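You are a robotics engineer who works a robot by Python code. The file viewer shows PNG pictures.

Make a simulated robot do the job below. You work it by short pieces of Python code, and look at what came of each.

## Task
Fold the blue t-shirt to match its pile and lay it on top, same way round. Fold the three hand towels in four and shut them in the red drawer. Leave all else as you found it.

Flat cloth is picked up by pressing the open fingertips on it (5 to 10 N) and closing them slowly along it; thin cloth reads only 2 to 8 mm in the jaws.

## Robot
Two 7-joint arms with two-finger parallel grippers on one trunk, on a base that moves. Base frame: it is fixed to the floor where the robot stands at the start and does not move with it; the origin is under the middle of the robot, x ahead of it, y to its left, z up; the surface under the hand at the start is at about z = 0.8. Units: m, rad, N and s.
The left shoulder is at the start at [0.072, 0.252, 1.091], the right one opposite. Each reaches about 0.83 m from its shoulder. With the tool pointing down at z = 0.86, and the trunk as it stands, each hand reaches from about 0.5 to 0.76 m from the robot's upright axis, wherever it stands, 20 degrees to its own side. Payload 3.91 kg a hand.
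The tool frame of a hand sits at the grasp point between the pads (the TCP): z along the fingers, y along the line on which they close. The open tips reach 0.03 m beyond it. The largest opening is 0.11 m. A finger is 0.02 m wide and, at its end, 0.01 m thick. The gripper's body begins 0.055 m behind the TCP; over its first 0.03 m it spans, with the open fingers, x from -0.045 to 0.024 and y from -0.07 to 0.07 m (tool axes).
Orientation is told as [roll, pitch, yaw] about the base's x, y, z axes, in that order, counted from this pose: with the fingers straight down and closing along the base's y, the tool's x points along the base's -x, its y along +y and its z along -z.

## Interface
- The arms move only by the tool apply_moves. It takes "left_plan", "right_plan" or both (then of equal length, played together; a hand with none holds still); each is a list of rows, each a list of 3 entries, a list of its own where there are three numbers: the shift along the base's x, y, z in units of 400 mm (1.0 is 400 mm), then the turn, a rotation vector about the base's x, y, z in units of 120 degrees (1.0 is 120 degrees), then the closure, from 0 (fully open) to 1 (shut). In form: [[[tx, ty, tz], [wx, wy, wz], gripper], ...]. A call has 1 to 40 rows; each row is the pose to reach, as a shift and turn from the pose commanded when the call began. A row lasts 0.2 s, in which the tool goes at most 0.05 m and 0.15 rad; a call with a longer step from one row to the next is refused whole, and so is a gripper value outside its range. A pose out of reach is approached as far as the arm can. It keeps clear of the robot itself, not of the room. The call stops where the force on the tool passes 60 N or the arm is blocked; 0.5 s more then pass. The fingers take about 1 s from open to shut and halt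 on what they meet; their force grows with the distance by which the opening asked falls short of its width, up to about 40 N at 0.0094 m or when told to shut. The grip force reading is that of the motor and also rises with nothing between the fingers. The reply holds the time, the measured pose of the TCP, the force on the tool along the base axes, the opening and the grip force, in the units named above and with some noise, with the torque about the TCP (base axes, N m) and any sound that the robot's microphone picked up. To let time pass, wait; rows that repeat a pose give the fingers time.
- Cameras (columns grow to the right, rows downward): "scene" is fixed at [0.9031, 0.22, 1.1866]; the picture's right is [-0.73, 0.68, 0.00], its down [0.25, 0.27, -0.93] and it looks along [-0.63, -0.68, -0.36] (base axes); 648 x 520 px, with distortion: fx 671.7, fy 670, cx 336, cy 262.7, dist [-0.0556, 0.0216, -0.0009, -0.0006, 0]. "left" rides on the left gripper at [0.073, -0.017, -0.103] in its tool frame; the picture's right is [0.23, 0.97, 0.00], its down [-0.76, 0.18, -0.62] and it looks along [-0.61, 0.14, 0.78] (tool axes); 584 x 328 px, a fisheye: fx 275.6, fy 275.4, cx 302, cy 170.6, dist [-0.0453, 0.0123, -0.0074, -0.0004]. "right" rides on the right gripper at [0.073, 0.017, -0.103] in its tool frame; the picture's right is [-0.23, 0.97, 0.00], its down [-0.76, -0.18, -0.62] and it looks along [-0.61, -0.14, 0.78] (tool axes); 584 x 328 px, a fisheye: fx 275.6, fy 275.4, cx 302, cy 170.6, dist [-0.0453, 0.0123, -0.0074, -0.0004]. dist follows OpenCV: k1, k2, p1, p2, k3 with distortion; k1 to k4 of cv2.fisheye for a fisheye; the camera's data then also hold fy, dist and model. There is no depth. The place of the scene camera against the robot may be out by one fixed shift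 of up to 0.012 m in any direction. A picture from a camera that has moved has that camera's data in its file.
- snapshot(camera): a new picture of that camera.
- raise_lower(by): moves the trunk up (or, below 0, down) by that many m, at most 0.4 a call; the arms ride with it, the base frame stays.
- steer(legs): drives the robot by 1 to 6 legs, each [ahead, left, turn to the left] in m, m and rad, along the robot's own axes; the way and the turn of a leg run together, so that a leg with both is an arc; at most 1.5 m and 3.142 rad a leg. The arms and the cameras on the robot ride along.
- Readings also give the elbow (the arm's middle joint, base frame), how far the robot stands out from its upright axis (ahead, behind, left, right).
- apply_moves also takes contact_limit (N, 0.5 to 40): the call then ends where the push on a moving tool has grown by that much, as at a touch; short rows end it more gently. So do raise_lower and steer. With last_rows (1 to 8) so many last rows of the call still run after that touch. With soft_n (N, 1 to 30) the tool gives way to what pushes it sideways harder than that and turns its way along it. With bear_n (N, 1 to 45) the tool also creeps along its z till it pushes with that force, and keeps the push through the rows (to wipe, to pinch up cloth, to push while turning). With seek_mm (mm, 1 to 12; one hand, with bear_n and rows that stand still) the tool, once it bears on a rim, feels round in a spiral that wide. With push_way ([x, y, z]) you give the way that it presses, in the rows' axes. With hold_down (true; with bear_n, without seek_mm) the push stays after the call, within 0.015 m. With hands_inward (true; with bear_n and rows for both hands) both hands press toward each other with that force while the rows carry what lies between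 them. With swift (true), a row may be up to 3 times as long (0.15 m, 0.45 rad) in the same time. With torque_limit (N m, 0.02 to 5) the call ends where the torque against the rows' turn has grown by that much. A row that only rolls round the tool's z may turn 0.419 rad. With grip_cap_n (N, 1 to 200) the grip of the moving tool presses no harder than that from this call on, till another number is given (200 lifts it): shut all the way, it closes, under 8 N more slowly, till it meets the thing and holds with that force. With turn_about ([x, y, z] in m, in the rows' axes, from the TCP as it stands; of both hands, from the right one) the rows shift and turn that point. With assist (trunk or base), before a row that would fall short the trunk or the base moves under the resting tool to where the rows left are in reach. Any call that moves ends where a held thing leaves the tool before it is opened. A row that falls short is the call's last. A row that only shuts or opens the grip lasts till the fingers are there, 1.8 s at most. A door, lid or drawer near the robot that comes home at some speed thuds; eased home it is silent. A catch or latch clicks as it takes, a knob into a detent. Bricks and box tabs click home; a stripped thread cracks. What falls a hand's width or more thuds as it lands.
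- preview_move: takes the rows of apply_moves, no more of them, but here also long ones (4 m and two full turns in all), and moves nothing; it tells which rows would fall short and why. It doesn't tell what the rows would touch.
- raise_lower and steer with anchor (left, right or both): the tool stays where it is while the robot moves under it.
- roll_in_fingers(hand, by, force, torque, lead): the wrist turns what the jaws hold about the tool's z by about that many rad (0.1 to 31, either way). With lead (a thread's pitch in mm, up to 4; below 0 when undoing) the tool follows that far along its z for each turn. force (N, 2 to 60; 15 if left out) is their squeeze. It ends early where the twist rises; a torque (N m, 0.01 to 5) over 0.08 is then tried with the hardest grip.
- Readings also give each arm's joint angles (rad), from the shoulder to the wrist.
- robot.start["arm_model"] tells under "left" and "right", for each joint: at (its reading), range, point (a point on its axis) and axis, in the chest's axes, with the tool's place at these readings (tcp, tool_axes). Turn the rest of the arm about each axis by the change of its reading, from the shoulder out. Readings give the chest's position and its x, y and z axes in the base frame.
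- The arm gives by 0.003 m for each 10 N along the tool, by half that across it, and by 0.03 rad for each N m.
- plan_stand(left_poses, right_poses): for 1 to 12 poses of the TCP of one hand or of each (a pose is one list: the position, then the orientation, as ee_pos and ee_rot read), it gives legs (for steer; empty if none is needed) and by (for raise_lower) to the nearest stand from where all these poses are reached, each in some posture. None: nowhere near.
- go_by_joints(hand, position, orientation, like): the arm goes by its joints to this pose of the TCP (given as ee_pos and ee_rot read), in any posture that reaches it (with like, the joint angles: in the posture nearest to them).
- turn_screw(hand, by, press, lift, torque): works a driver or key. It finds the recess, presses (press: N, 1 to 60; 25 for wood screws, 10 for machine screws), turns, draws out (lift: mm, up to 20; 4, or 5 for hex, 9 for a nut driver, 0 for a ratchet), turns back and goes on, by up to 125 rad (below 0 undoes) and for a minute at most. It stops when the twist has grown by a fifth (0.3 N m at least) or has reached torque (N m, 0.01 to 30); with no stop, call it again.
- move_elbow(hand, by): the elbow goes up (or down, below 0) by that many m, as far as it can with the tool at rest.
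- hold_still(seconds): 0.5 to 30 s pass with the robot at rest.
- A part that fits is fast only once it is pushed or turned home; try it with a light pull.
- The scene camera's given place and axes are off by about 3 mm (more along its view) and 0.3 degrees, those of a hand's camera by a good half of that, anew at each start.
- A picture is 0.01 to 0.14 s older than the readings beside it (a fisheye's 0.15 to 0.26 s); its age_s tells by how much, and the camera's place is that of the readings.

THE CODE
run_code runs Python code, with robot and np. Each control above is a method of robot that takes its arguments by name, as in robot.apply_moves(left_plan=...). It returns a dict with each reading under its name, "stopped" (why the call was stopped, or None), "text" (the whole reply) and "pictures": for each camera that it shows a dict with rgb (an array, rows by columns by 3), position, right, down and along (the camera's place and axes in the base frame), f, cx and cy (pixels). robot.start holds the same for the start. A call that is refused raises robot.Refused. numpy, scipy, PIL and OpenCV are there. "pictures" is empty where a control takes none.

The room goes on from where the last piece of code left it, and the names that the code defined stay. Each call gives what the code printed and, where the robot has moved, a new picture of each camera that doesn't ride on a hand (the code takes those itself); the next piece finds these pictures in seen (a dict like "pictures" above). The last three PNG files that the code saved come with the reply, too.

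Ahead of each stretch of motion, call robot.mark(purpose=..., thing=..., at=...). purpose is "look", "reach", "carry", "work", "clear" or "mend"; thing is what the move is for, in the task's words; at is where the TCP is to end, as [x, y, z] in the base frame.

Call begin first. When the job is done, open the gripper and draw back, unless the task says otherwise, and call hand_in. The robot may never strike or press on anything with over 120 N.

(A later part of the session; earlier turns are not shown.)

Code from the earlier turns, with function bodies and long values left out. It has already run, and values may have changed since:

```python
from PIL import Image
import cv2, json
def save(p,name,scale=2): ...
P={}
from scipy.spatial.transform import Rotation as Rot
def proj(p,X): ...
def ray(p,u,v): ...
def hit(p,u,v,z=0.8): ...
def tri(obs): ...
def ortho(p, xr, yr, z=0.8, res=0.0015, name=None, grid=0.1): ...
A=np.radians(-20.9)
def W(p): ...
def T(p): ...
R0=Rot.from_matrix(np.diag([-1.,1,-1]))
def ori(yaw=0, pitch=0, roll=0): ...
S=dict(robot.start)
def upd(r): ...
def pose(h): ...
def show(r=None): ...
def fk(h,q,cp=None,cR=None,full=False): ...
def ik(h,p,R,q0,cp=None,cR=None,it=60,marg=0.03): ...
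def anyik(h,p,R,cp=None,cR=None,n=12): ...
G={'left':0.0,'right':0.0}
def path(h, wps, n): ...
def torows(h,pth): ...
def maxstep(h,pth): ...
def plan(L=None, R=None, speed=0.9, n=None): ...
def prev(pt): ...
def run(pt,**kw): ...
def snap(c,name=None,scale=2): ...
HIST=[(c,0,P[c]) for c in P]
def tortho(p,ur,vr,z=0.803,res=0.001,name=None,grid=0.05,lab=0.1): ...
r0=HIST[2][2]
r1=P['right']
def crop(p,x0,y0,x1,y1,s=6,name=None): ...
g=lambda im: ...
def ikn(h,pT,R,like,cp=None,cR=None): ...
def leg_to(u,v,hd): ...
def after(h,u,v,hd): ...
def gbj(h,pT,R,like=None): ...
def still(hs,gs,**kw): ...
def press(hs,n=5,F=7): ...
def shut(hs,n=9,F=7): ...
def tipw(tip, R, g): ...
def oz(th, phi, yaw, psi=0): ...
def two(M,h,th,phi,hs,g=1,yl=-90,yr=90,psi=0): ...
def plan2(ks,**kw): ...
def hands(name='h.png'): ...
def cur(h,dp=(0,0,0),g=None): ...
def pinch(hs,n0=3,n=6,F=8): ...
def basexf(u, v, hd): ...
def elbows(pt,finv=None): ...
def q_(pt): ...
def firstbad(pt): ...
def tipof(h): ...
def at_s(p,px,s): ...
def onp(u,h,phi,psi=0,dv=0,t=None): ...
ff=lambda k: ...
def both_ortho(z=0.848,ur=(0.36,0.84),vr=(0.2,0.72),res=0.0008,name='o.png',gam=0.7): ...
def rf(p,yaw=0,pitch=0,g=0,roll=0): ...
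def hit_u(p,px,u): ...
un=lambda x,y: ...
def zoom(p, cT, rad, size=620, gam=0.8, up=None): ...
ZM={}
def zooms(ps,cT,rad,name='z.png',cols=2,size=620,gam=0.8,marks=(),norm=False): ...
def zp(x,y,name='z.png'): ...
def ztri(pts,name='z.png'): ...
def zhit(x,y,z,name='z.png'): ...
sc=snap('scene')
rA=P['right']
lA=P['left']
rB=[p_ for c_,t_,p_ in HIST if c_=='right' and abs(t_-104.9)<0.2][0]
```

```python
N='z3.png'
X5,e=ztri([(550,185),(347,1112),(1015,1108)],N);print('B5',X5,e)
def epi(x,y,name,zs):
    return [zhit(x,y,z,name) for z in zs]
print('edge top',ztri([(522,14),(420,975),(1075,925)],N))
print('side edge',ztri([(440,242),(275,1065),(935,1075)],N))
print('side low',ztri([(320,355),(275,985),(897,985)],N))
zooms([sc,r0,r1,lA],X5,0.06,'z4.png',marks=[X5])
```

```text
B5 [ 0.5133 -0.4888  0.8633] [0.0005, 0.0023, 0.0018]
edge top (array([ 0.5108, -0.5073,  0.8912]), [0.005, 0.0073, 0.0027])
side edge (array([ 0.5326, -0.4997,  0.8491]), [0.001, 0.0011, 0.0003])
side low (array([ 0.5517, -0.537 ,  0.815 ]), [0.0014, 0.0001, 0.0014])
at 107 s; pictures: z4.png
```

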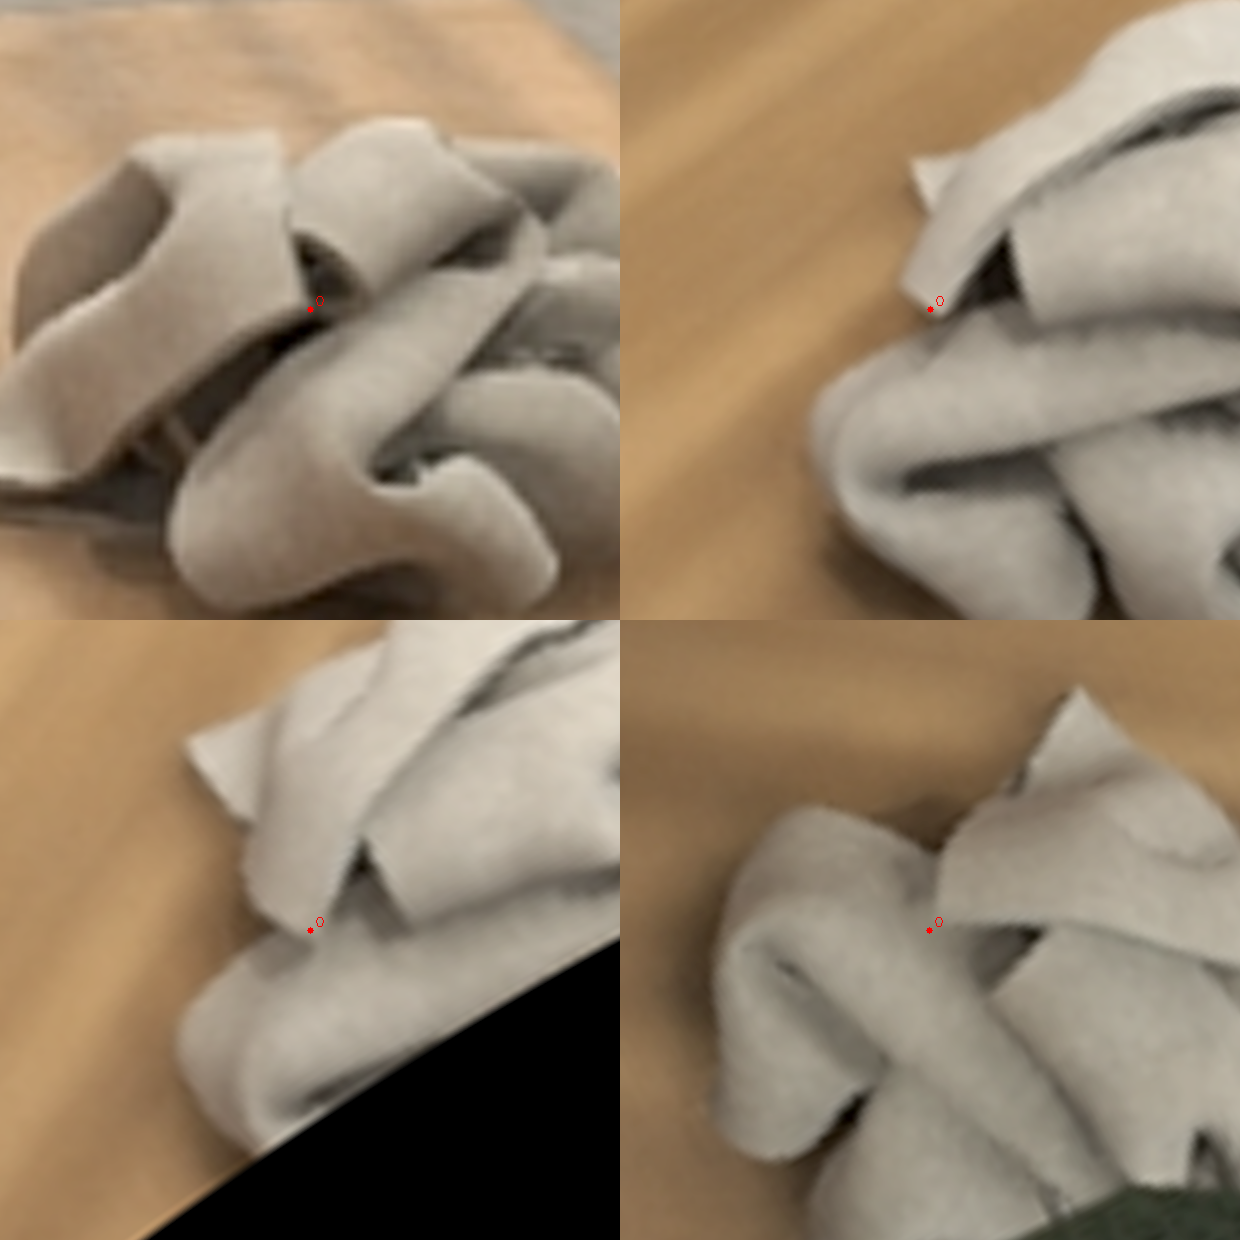

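```python
def gw(w): return 1-w/0.11
def back(tip,R,d): return np.asarray(tip,float)-d*T((R*R0).apply([0,0,1.]))
tR=np.array([0.4676,-0.7213,0.803]);oR=ori(37)
tL=np.array([0.524,-0.507,0.852])
for ph in(35,28,20):
    oL=oz(0,ph,-90)
    Lw=[tipw(back(tL,oL,0.09),oL,gw(0.05)),tipw(back(tL,oL,0.045),oL,gw(0.03))]
    Rw=[tipw(back(tR,oR,0.10),oR,gw(0.055)),tipw(back(tR,oR,0.04),oR,gw(0.04))]
    fb=firstbad(plan(L=Lw+[tipw(tL,oL,gw(0.03))],R=Rw+[tipw(tR,oR,gw(0.04))]));print(ph,fb)
    if fb=='ok':break
if fb=='ok':
    robot.mark(purpose='reach',thing='beige hand towel',at=W(Rw[-1][0]).tolist())
    run(plan(L=Lw,R=Rw,speed=0.8));hands();sc=snap('scene')
    zooms([sc,P['left']],X5,0.06,'z4.png',marks=[X5,tL])
```

```text
35 ["left rows 3-8/8 the arm would meet the robot's bod tcp [ 0.46 -0.48  1.  ] wrist [ 0.4  -0.48  1.18] short 0.027"]
28 ["left rows 3-8/8 the arm would meet the robot's bod tcp [ 0.47 -0.48  1.  ] wrist [ 0.42 -0.48  1.19] short 0.025"]
20 ["left rows 3-8/8 the arm would meet the robot's bod tcp [ 0.48 -0.48  1.01] wrist [ 0.45 -0.48  1.2 ] short 0.026"]
at 107 s; pictures: scene
```

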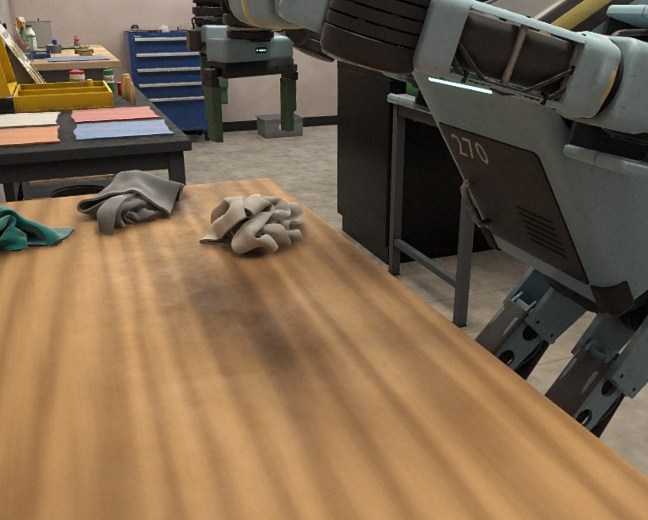

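```python
oL=oz(0,35,-90)
Lw=[tipw(back(tL,oL,0.09),oL,gw(0.05)),tipw(back(tL,oL,0.045),oL,gw(0.03)),tipw(tL,oL,gw(0.03))]
Rw=[tipw(back(tR,oR,0.10),oR,gw(0.055)),tipw(back(tR,oR,0.04),oR,gw(0.04)),tipw(tR,oR,gw(0.04))]
for st in[(0.06,-0.17,-32),(0.05,-0.22,-28),(0.04,-0.26,-25),(0.04,-0.30,-22)]:
    f,finv=basexf(*st);print(st,firstbad(plan(L=[f(w) for w in Lw],R=[f(w) for w in Rw])))
```

```text
(0.06, -0.17, -32) ok
(0.05, -0.22, -28) ok
(0.04, -0.26, -25) ok
(0.04, -0.3, -22) ok
at 107 s; pictures: scene
```

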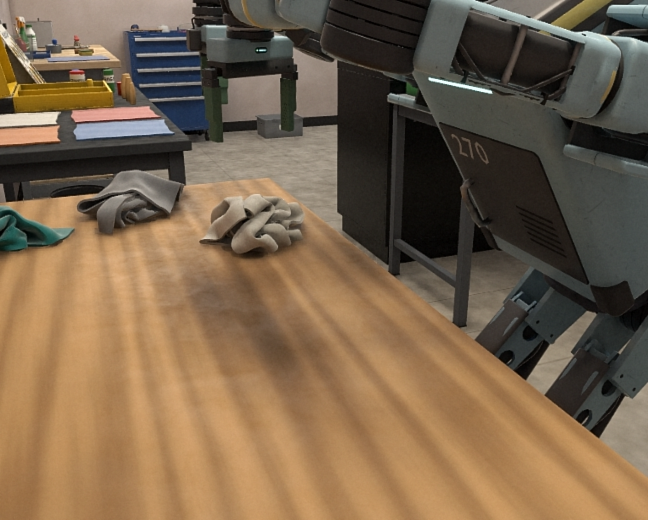

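```python
def go(st,purpose,thing,h='right'):
    robot.mark(purpose=purpose,thing=thing,at=after(h,*st))
    r=upd(robot.steer(legs=[leg_to(*st)]));show(r);return r
def do(pt,purpose,thing,**kw):
    fb=firstbad(pt)
    if fb!='ok': print('NOT RUN',fb);return False
    h='right' if 'right' in pt else 'left'
    robot.mark(purpose=purpose,thing=thing,at=pt[h][-1][0].tolist())
    r=run(pt,**kw);return not r['stopped']
go((0.05,-0.22,-28),'reach','beige hand towel')
if do(plan(L=Lw[:2],R=Rw[:2],speed=0.8),'reach','beige hand towel'):
    hands();sc=snap('scene')
    zooms([sc,P['left']],X5,0.06,'z4.png',marks=[X5,tL])
```

```text
left T [ 0.4058 -0.5018  1.0398] rpy [ -0.1  -2.  -96.6] F [-0.4  0.  -0.1] w 0.1099 gf 0.1 q [ 2.35 -0.01 -1.44  1.44  1.79 -1.7   0.29]
right T [ 0.2356 -0.7967  1.0495] rpy [  0.1  -2.3 -26.4] F [ 0.3 -0.1 -0.6] w 0.1097 gf 0.0 q [ 2.39  1.32 -1.44  1.89  1.76 -1.9   0.58]
base T [ 0.045 -0.216] hd -27.8 chest [ 0.097 -0.242  1.099] t 109.3
   left joints allow a turn about the tool's z of : [3.491, -2.618]
   right joints allow a turn about the tool's z of : [3.316, -2.443]
left T [ 0.481  -0.5062  0.9135] rpy [ 34.9   0.1 -89.9] F [-0.5 -0.1  0. ] w 0.0299 gf 0.1 q [ 2.33 -0.1  -1.86  1.54  1.28 -1.59  0.56]
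right T [ 0.4674 -0.7208  0.8738] rpy [-0.1  0.1 36.9] F [-0.2 -0.5 -0.1] w 0.0396 gf 0.1 q [ 2.06  0.66 -1.57  1.37  1.54 -1.54 -0.41]
base T [ 0.045 -0.216] hd -27.8 chest [ 0.097 -0.241  1.099] t 112.0
at 112 s; pictures: scene, h.png, z4.png
```

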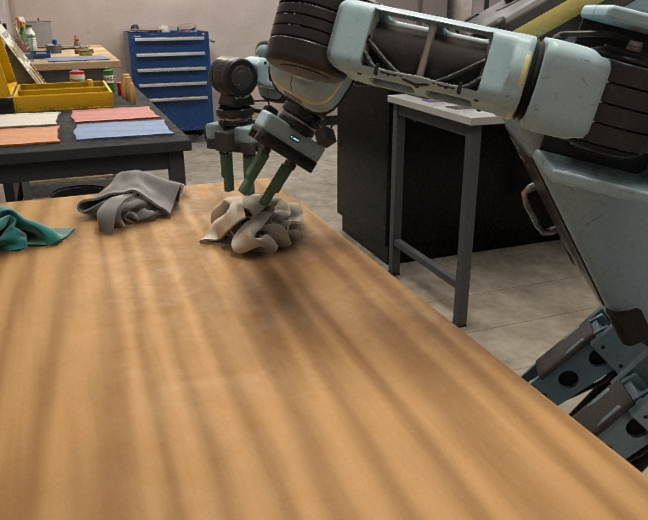

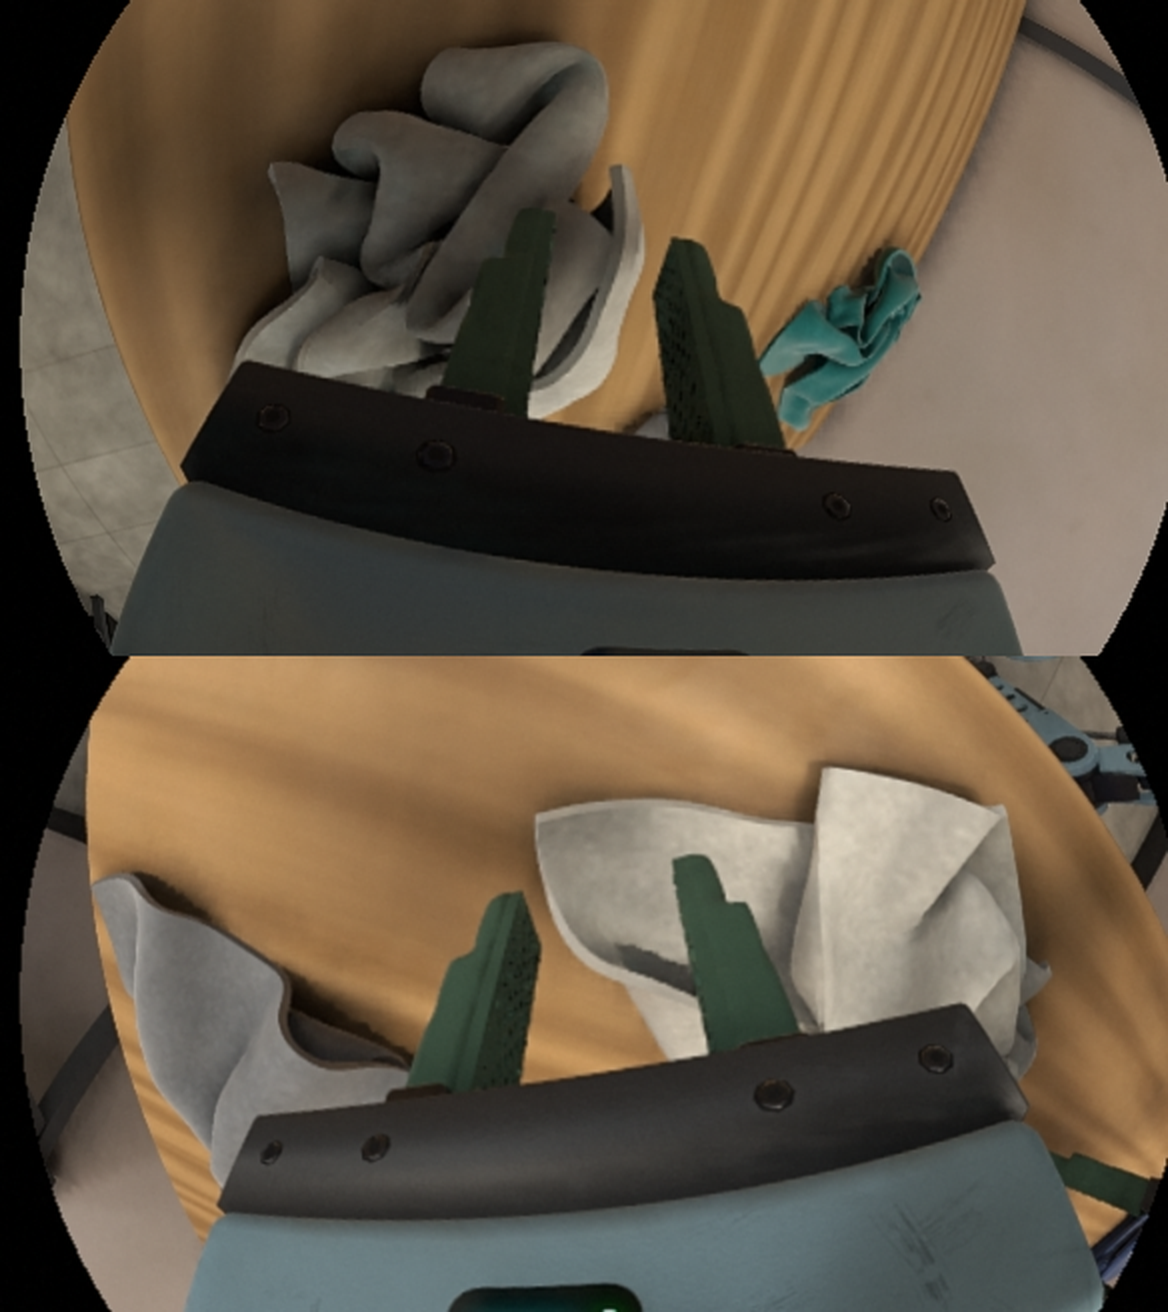

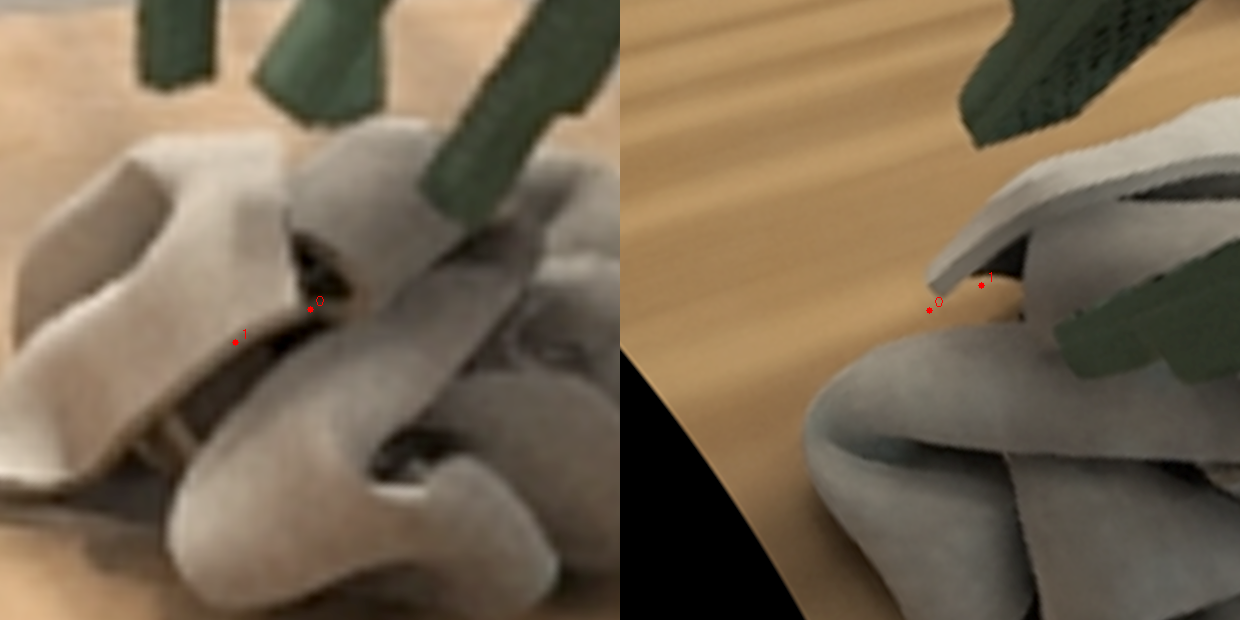

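```python
def totool(h,XT):
    p,R=pose(h);return (R*R0).inv().apply(W(XT)-p)
def curve3d(pa,ptsa,pb,polyb):
    # points in view a matched along their rays to a polyline in view b
    polyb=np.array(polyb,float);dn_=np.vstack([np.linspace(polyb[i],polyb[i+1],60) for i in range(len(polyb)-1)]);out=[]
    for u,v in ptsa:
        ts=np.linspace(0.05,1.6,3000);X=pa['position']+ts[:,None]*ray(pa,u,v);q=proj(pb,X)
        D=np.linalg.norm(q[:,None]-dn_[None],axis=-1).min(1);j=np.argmin(D);out.append((T(X[j]).round(4),round(D[j],1)))
    return out
pl=P['left']
zooms([lA,pl,r0,r1],X5+[0,-0.015,0],0.04,'z4.png',norm=True)
```

```text
at 112 s; pictures: z4.png
```

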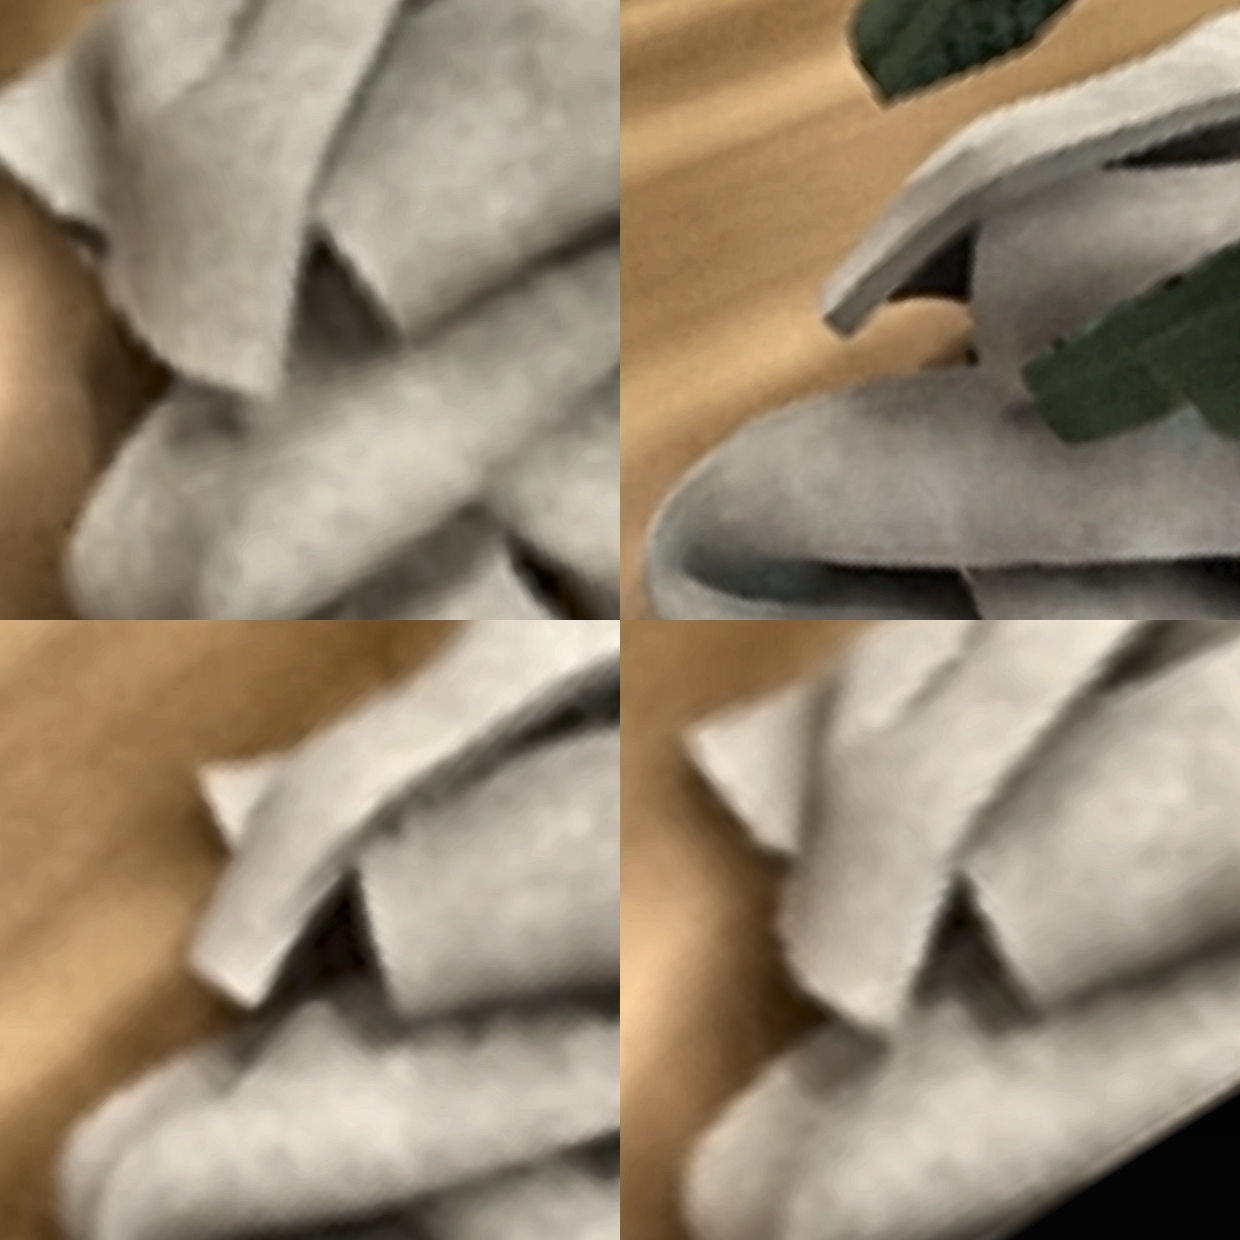

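```python
N='z4.png'
for nm,pts in [('corner top',[(274,397),(826,316),(253,1003),(888,1032)]),('corner top2',[(274,397),(826,316)]),('corner top3',[(253,1003),(826,316)]),('meet',[(318,212),(975,212),(356,862),(958,866)]),('nb low',[(402,340),(985,365),(405,1015),(1040,1012)])]:
    X,e=ztri(pts,N);print(nm,X,e,'tool',totool('left',X).round(4))
pr=P['right']
X,e=tri([(pr,268,80),zp(1098,340,'z3.png') if False else (rA,290,13.5),(r0,47.5,73)]);print('B2',T(X).round(4),e,T(hit(pr,268,80,0.808)).round(4),T(hit(pr,268,80,0.804)).round(4))
tortho(pr,(0.38,0.56),(-0.8,-0.62),z=0.808,res=0.0003,grid=0.01,lab=0.05,name='o.png')
```

```text
corner top [ 0.5126 -0.4879  0.8667] [0.002, 0.0034, 0.0029, 0.0027] tool [ 0.0182 -0.0009  0.0565]
corner top2 [ 0.5146 -0.4886  0.8683] [0.0011, 0.0011] tool [0.0175 0.0017 0.0563]
corner top3 [ 0.5059 -0.4838  0.8763] [0.0024, 0.0024] tool [ 0.0223 -0.0009  0.0448]
meet [ 0.512  -0.5095  0.8749] [0.0021, 0.0024, 0.0024, 0.0025] tool [-0.0034  0.0033  0.0494]
nb low [ 0.4984 -0.5017  0.862 ] [0.0025, 0.0037, 0.0025, 0.0036] tool [ 0.0044 -0.0152  0.0522]
B2 [ 0.4656 -0.7439  0.8053] [0.0021, 0.0018, 0.0014] [ 0.4631 -0.7456  0.808 ] [ 0.4646 -0.7455  0.804 ]
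at 112 s; pictures: o.png
```

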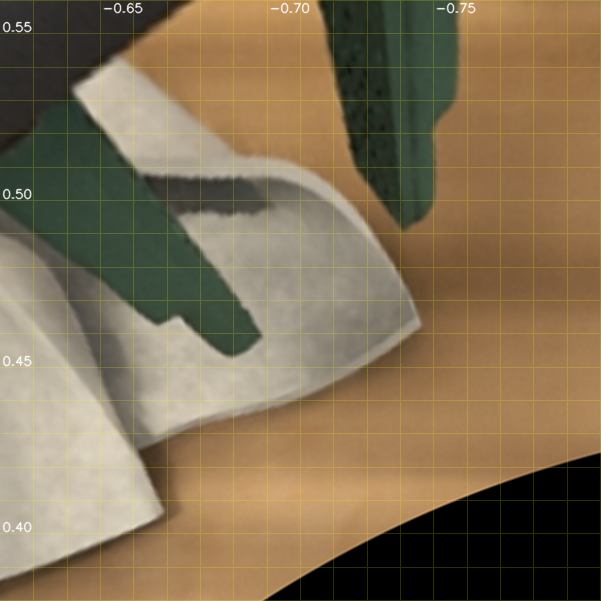

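```python
def rel(h,d,rz=0,g=None,rx=0,ry=0):
    # waypoint: fingertip centre moved by d in tool axes, tool turned about its own axes
    p,R=pose(h);Rt=R*R0;tip=p+Rt.apply(np.array([0,0,0.03])+d)
    Rn=Rt*Rot.from_euler('xyz',[rx,ry,rz],degrees=True)*R0.inv()
    return tipw(T(tip),Rn,G[h] if g is None else g)
tR=np.array([0.468,-0.724,0.803]);oR=ori(34)
Lw=[rel('left',[0.006,0.004,0.012],-14,gw(0.021)),rel('left',[0.006,0.0045,0.043],-14,gw(0.021))]
Rw=[tipw(tR+[0,0,0.025],oR,gw(0.04)),tipw(tR+[0,0,0.008],oR,gw(0.04))]
do(plan(L=Lw,R=Rw,n=[3,3]),'reach','beige hand towel');hands()
sc=snap('scene');zooms([sc,P['left']],X5,0.05,'z4.png')
```

```text
left joints allow a turn about the tool's z of : [3.84, -2.618]
   right joints allow a turn about the tool's z of : [3.316, -2.618]
left T [ 0.5096 -0.4997  0.8812] rpy [ 34.5  -7.8 -78.6] F [-0.4 -0.  -0.1] w 0.0209 gf 0.2 q [ 2.25 -0.06 -1.89  1.51  1.19 -1.55  0.78]
right T [ 0.4677 -0.7243  0.8407] rpy [ 0.   0.1 34.3] F [ 0.3 -0.2 -0.1] w 0.0396 gf 0.1 q [ 2.    0.65 -1.58  1.35  1.5  -1.48 -0.38]
base T [ 0.044 -0.216] hd -27.8 chest [ 0.097 -0.241  1.099] t 113.6
at 114 s; pictures: scene, h.png, z4.png
```

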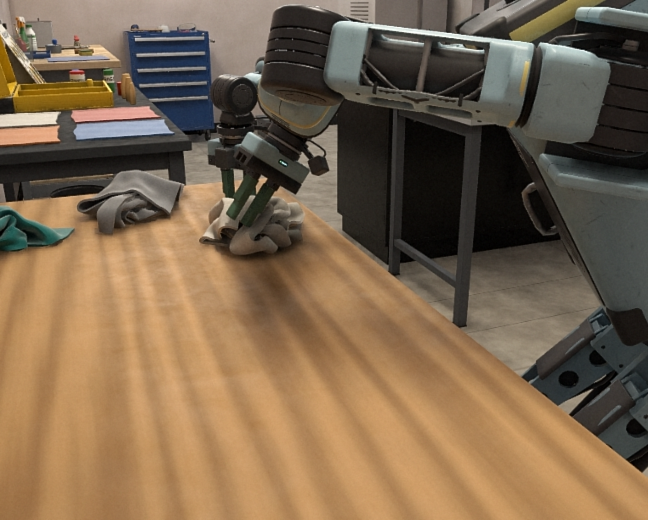

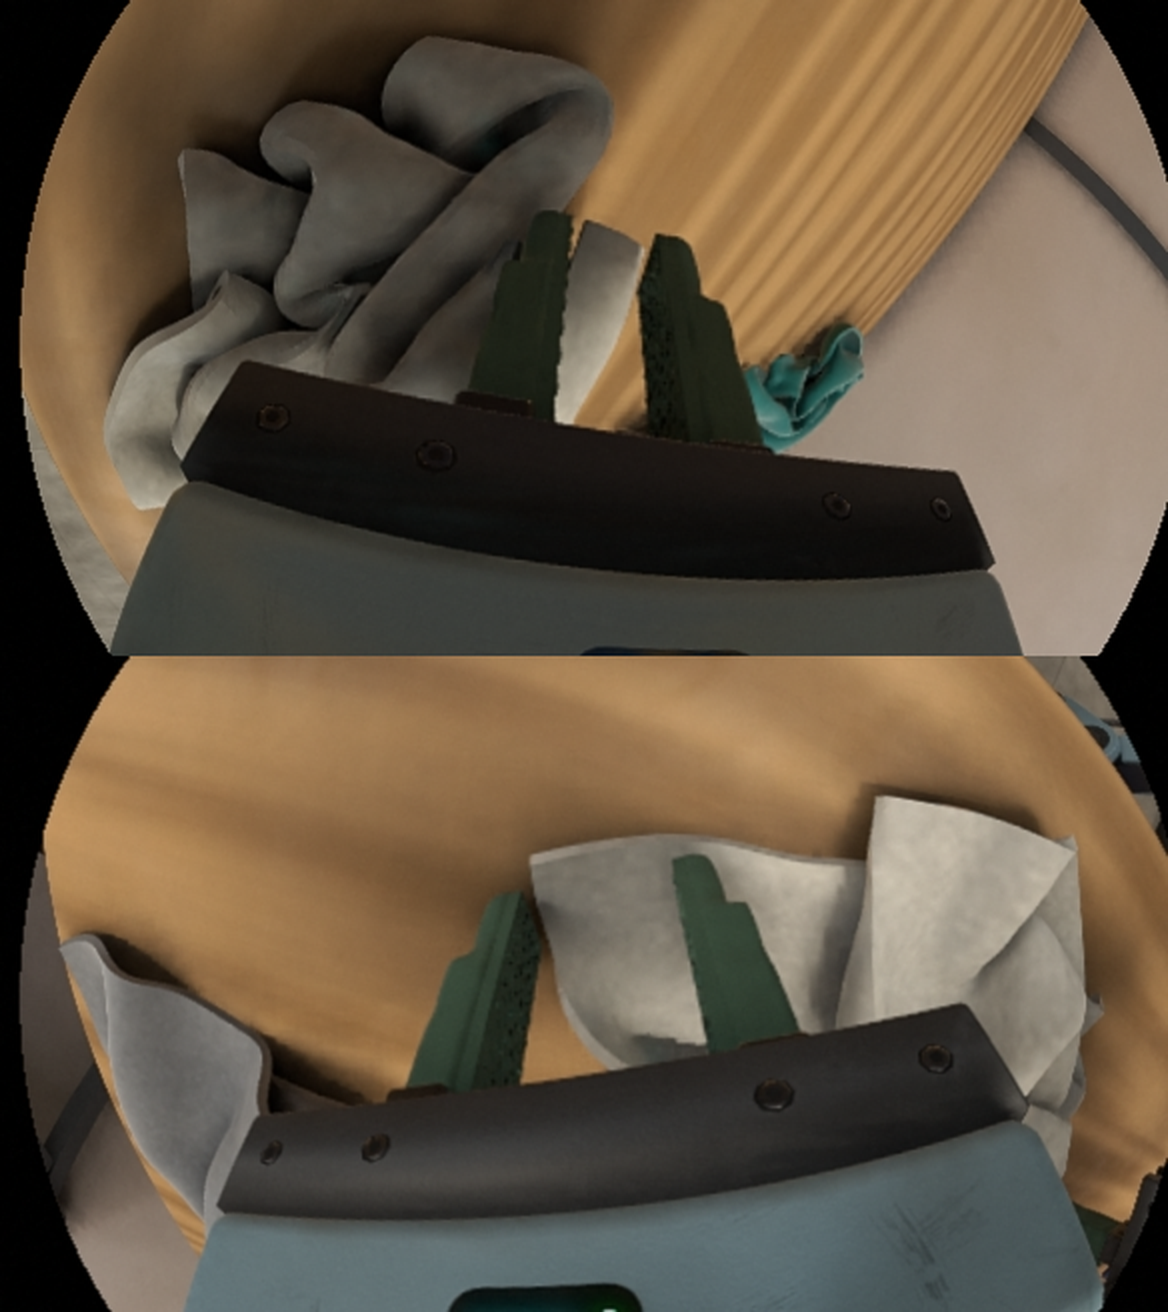

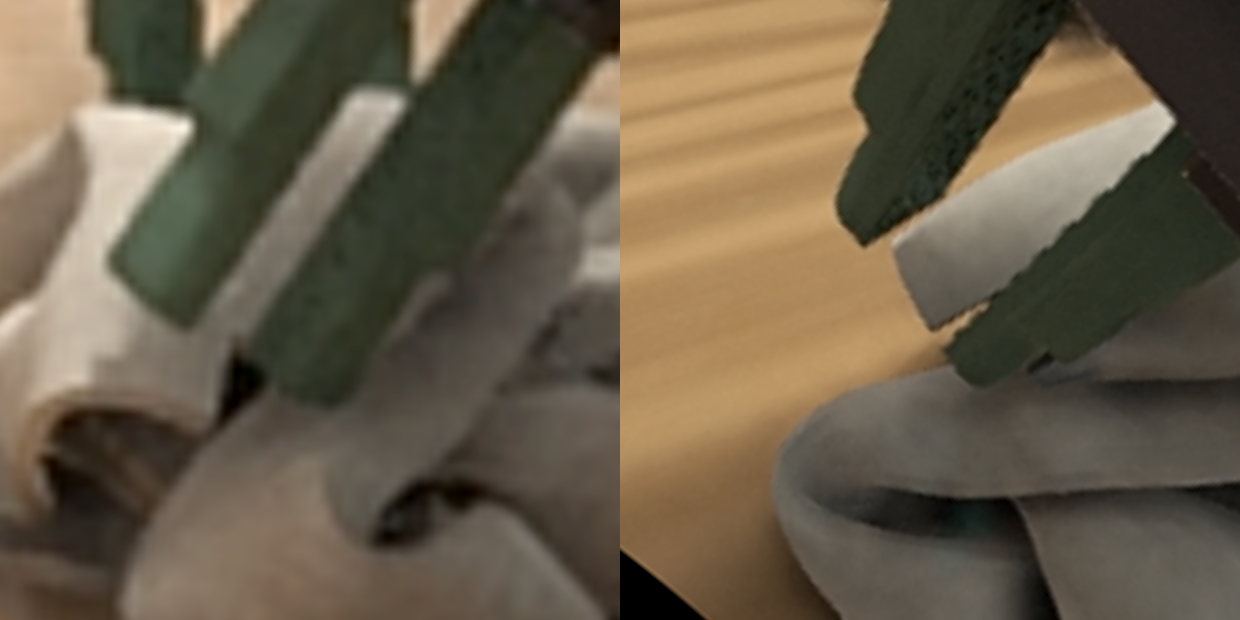

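```python
N='z4.png'
for nm,pts in [('corner',[(216,418),(932,329)]),('side',[(65,392),(897,243)]),('side2',[(110,388),(897,243)]),('edge',[(232,350),(985,298)])]:
    X,e=ztri(pts,N);print(nm,X,e,'tool',totool('left',X).round(4))
p,R=pose('left');Rt=R*R0
for y in(-0.0105,0.0105):
  for x in(-0.01,0.01):
    X=p+Rt.apply([x,y,0.03]);print(x,y,T(X).round(4),proj(P['left'],X).round(1)*2,proj(sc,X).round(1))
zooms([sc,P['left']],[0.53,-0.505,0.845],0.04,'z5.png',marks=[T(p+Rt.apply([x,y,0.03])) for y in(-0.0105,0.0105) for x in(-0.01,0.01)],norm=True)
```

```text
corner [ 0.5274 -0.4979  0.844 ] [0.001, 0.001] tool [ 0.0033 -0.0063  0.0407]
side [ 0.5512 -0.5037  0.8484] [0.0009, 0.0009] tool [-0.0076  0.0136  0.0508]
side2 [ 0.5452 -0.5002  0.8511] [0.0024, 0.0024] tool [-0.0034  0.0112  0.0451]
edge [ 0.5224 -0.5063  0.8522] [0.0004, 0.0004] tool [-0.005  -0.0077  0.0311]
-0.01 -0.0105 [ 0.5205 -0.5118  0.8522] [557.8 272.4] [238.8 220. ]
0.01 -0.0105 [ 0.5166 -0.4924  0.8495] [571.6 210.2] [244.2 224.7]
-0.01 0.0105 [ 0.5372 -0.5068  0.8639] [629.6 286.4] [229.2 215.1]
0.01 0.0105 [ 0.5333 -0.4874  0.8612] [648.2 226.2] [234.6 219.8]
at 114 s; pictures: z5.png
```

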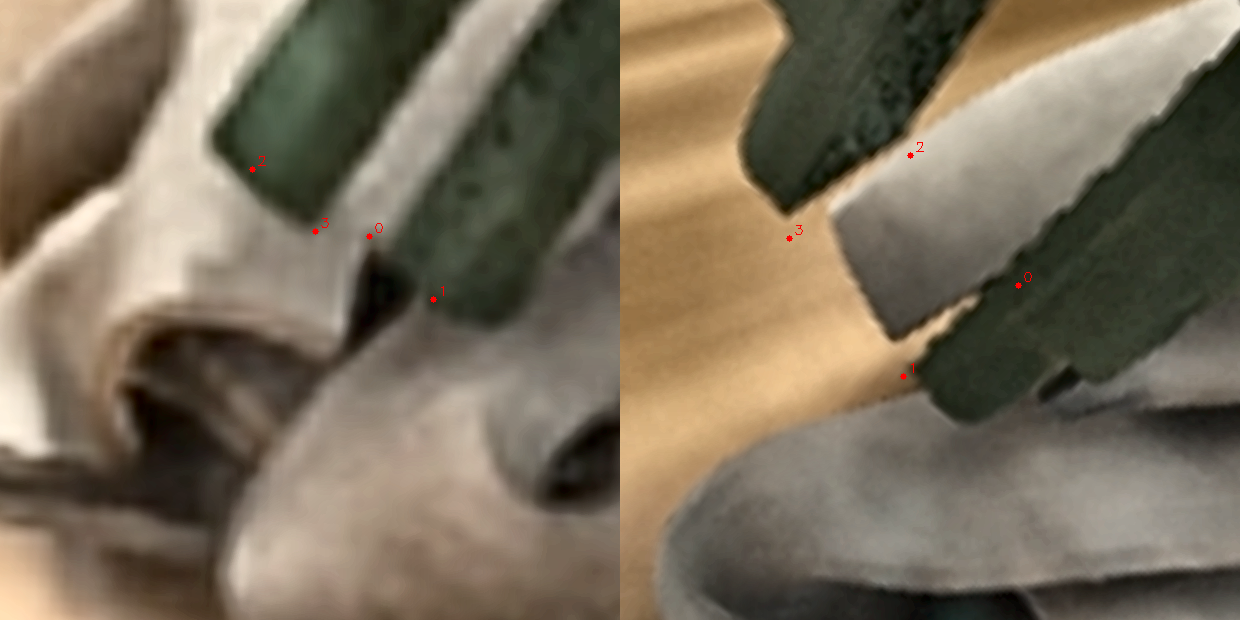

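```python
Lw=[rel('left',[-0.002,0.002,0.002],0,gw(0.032)),rel('left',[-0.004,0.002,0.022],0,gw(0.032))]
do(plan(L=Lw,n=[2,3]),'mend','beige hand towel');hands()
sc=snap('scene');zooms([sc,P['left']],[0.535,-0.505,0.84],0.05,'z5.png',norm=True)
```

```text
left joints allow a turn about the tool's z of : [3.665, -3.142]
left T [ 0.5238 -0.5035  0.8646] rpy [ 34.5  -7.8 -78.6] F [-0.6  0.2  0.4] w 0.032 gf 0.2 q [ 2.22 -0.07 -1.93  1.46  1.18 -1.5   0.75]
right T [ 0.4676 -0.7242  0.8406] rpy [-0.1  0.  34.3] F [ 0.2 -0.3 -0.2] w 0.0396 gf 0.1 q [ 1.99  0.65 -1.58  1.34  1.5  -1.48 -0.38]
base T [ 0.044 -0.216] hd -27.8 chest [ 0.097 -0.241  1.102] t 115.1
at 115 s; pictures: scene, h.png, z5.png
```

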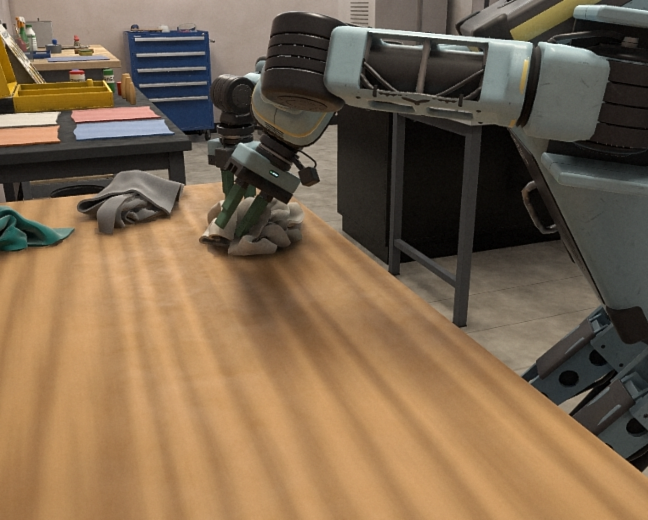

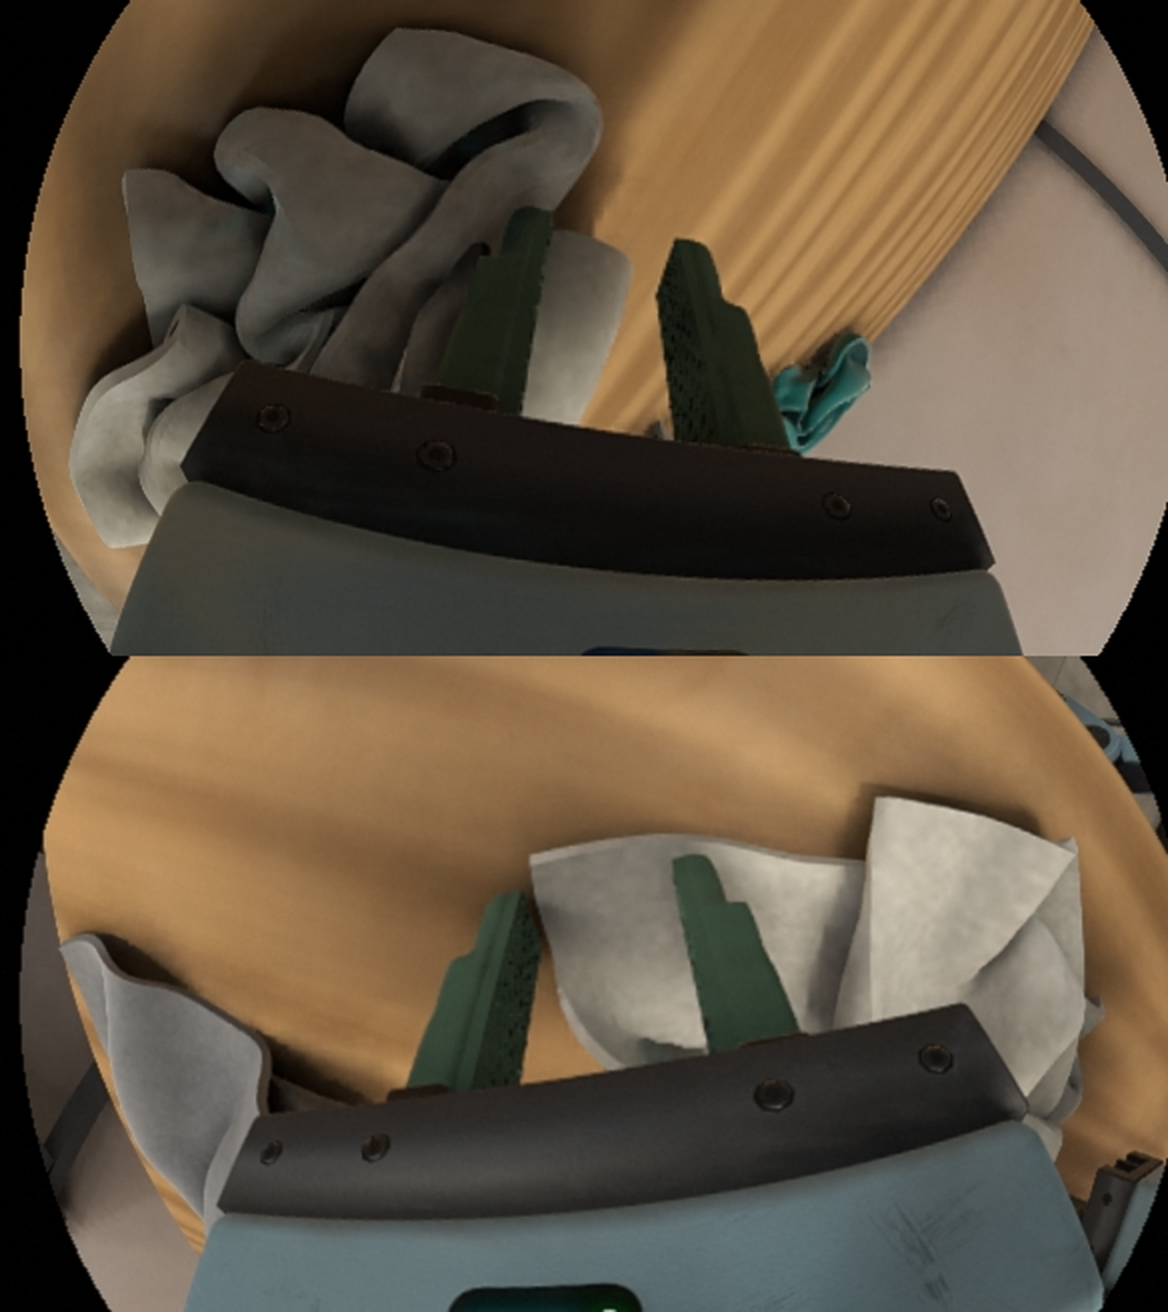

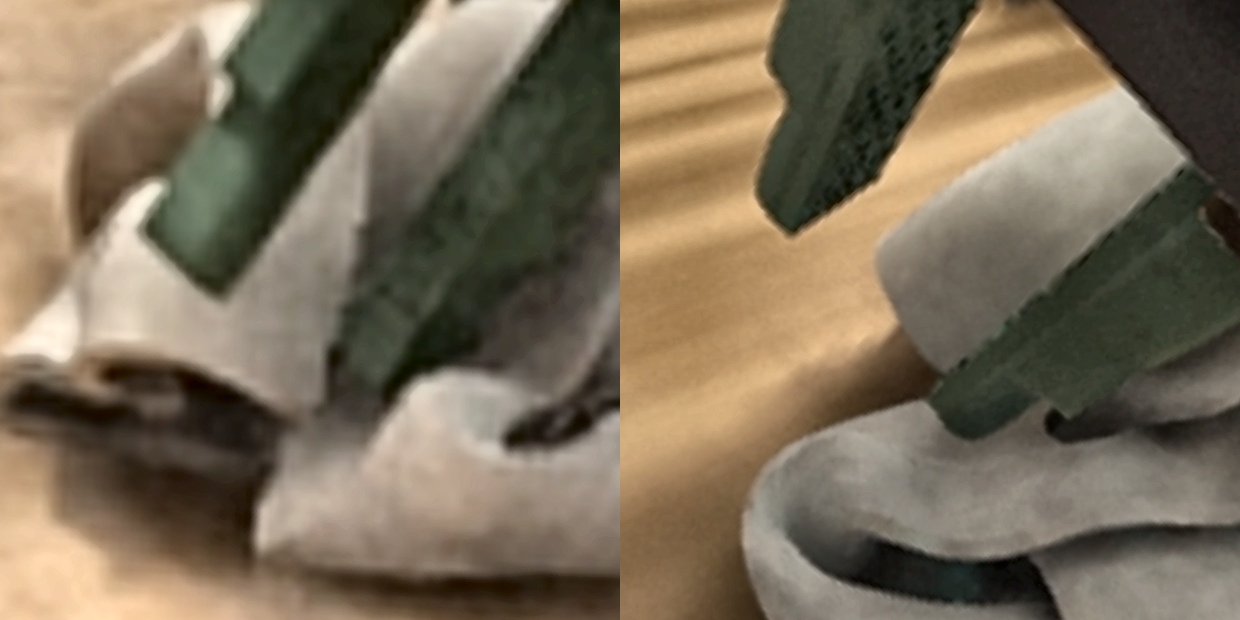

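```python
robot.mark(purpose='reach',thing='beige hand towel',at=W(tR+[0,0,0.03]).tolist())
pinch(('right',),n0=4,n=5,F=7)
snap('right','right.png')
def rtip(p,R,g):   # fingertip waypoint in the robot's frame
    b=S['robot x, y, heading'];hd=b[2]-A
    return tipw(T([b[0],b[1],0])+Rot.from_euler('z',hd).apply(p),Rot.from_euler('z',hd)*R,g)
def torob(XT):
    b=S['robot x, y, heading'];return Rot.from_euler('z',-(b[2]-A)).apply(np.asarray(XT)-T([b[0],b[1],0]))
print(torob(tipof('right')),torob(tipof('left')))
Rw=[rtip([0.61,-0.25,0.90],oz(0,3,66),1),rtip([0.62,-0.20,1.12],oz(0,25,80),1),rtip([0.62,-0.14,1.36],oz(0,55,90),1)]
Lw=[rel('left',[0,0,-0.07],0,gw(0.04)),rtip([0.50,0.08,1.0],oz(-45,35,-20),gw(0.06)),rtip([0.48,0.13,1.0],oz(-55,50,0),gw(0.06))]
print(firstbad(plan(L=Lw,R=Rw)))
```

```text
left_mean force : [-0.49, 0.2, 0.35]
   right_mean force : [-0.61, -0.21, 6.21]
   right joints allow a turn about the tool's z of : [3.316, -2.618]
left T [ 0.5233 -0.5031  0.8651] rpy [ 34.5  -7.8 -78.6] F [-0.5  0.   0.2] w 0.032 gf 0.0 q [ 2.22 -0.07 -1.93  1.46  1.17 -1.5   0.75]
right T [ 0.4682 -0.7239  0.8373] rpy [ 0.  -0.3 33.9] F [ 0.3 -1.7  6.8] w 0.0041 gf 40.2 q [ 1.98  0.65 -1.57  1.34  1.5  -1.47 -0.38]
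base T [ 0.044 -0.216] hd -27.8 chest [ 0.096 -0.241  1.102] t 118.7
[ 0.61201414 -0.25193372  0.80730037] [ 0.57302898 -0.02287205  0.84060217]
ok
at 119 s; pictures: scene, right.png
```

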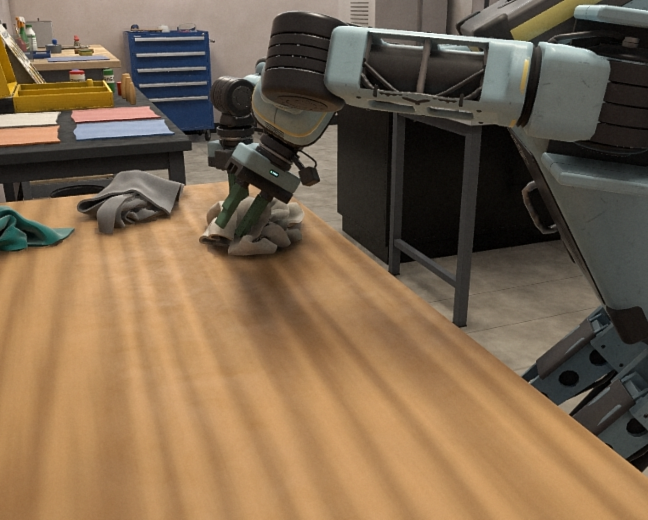

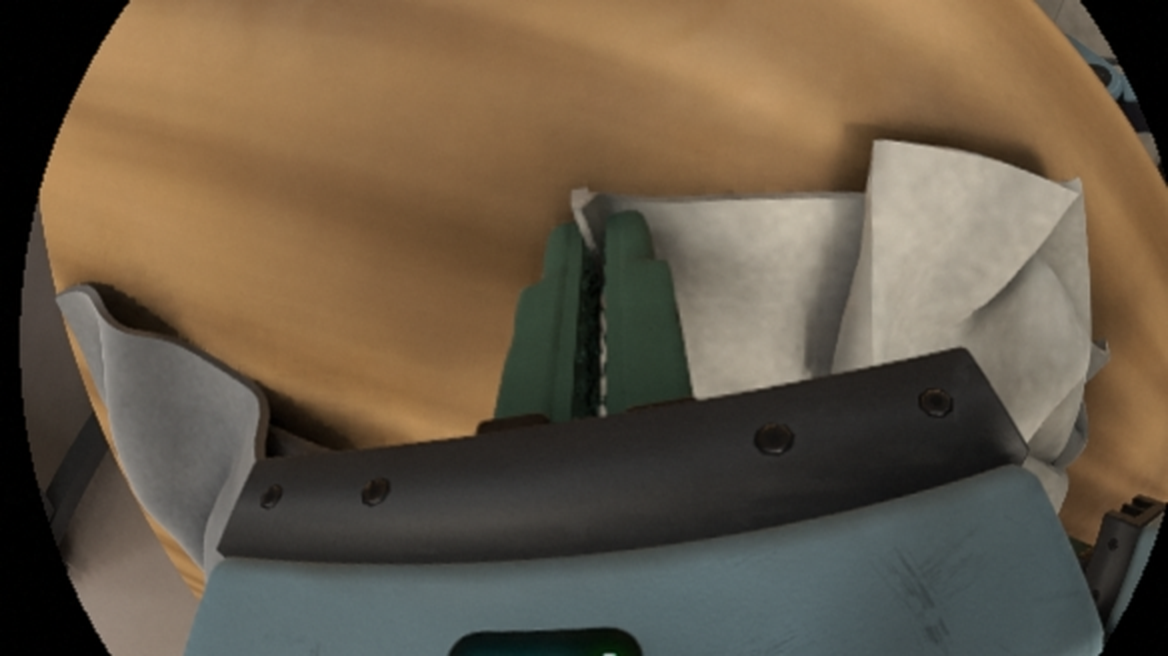

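```python
Lw=[rel('left',[0,0,-0.07],0,gw(0.04)),rtip([0.52,0.07,0.99],oz(-45,42,-25),gw(0.06)),rtip([0.52,0.10,1.03],oz(-58,65,0),gw(0.06))]
do(plan(L=Lw,R=Rw,speed=0.6),'work','beige hand towel');hands();sc=snap('scene','scene.png')
```

```text
left joints allow a turn about the tool's z of : [6.109, -2.793]
   right joints allow a turn about the tool's z of : [4.014, -2.269]
left T [ 0.5504 -0.3425  1.0424] rpy [ -0.8 -65.1 -85.3] F [-0.2 -0.2 -0.7] w 0.0598 gf 0.1 q [ 2.13  1.08 -1.49  2.21  1.45 -0.52  0.22]
right T [ 0.5055 -0.6168  1.3728] rpy [-54.8   0.3  62. ] F [ 0.2 -0.  -0.8] w 0.0037 gf 40.4 q [ 2.79  0.4  -1.32  1.29  1.28 -1.64 -0.72]
base T [ 0.044 -0.216] hd -27.8 chest [ 0.097 -0.241  1.099] t 123.3
at 124 s; pictures: scene, h.png, scene.png
```

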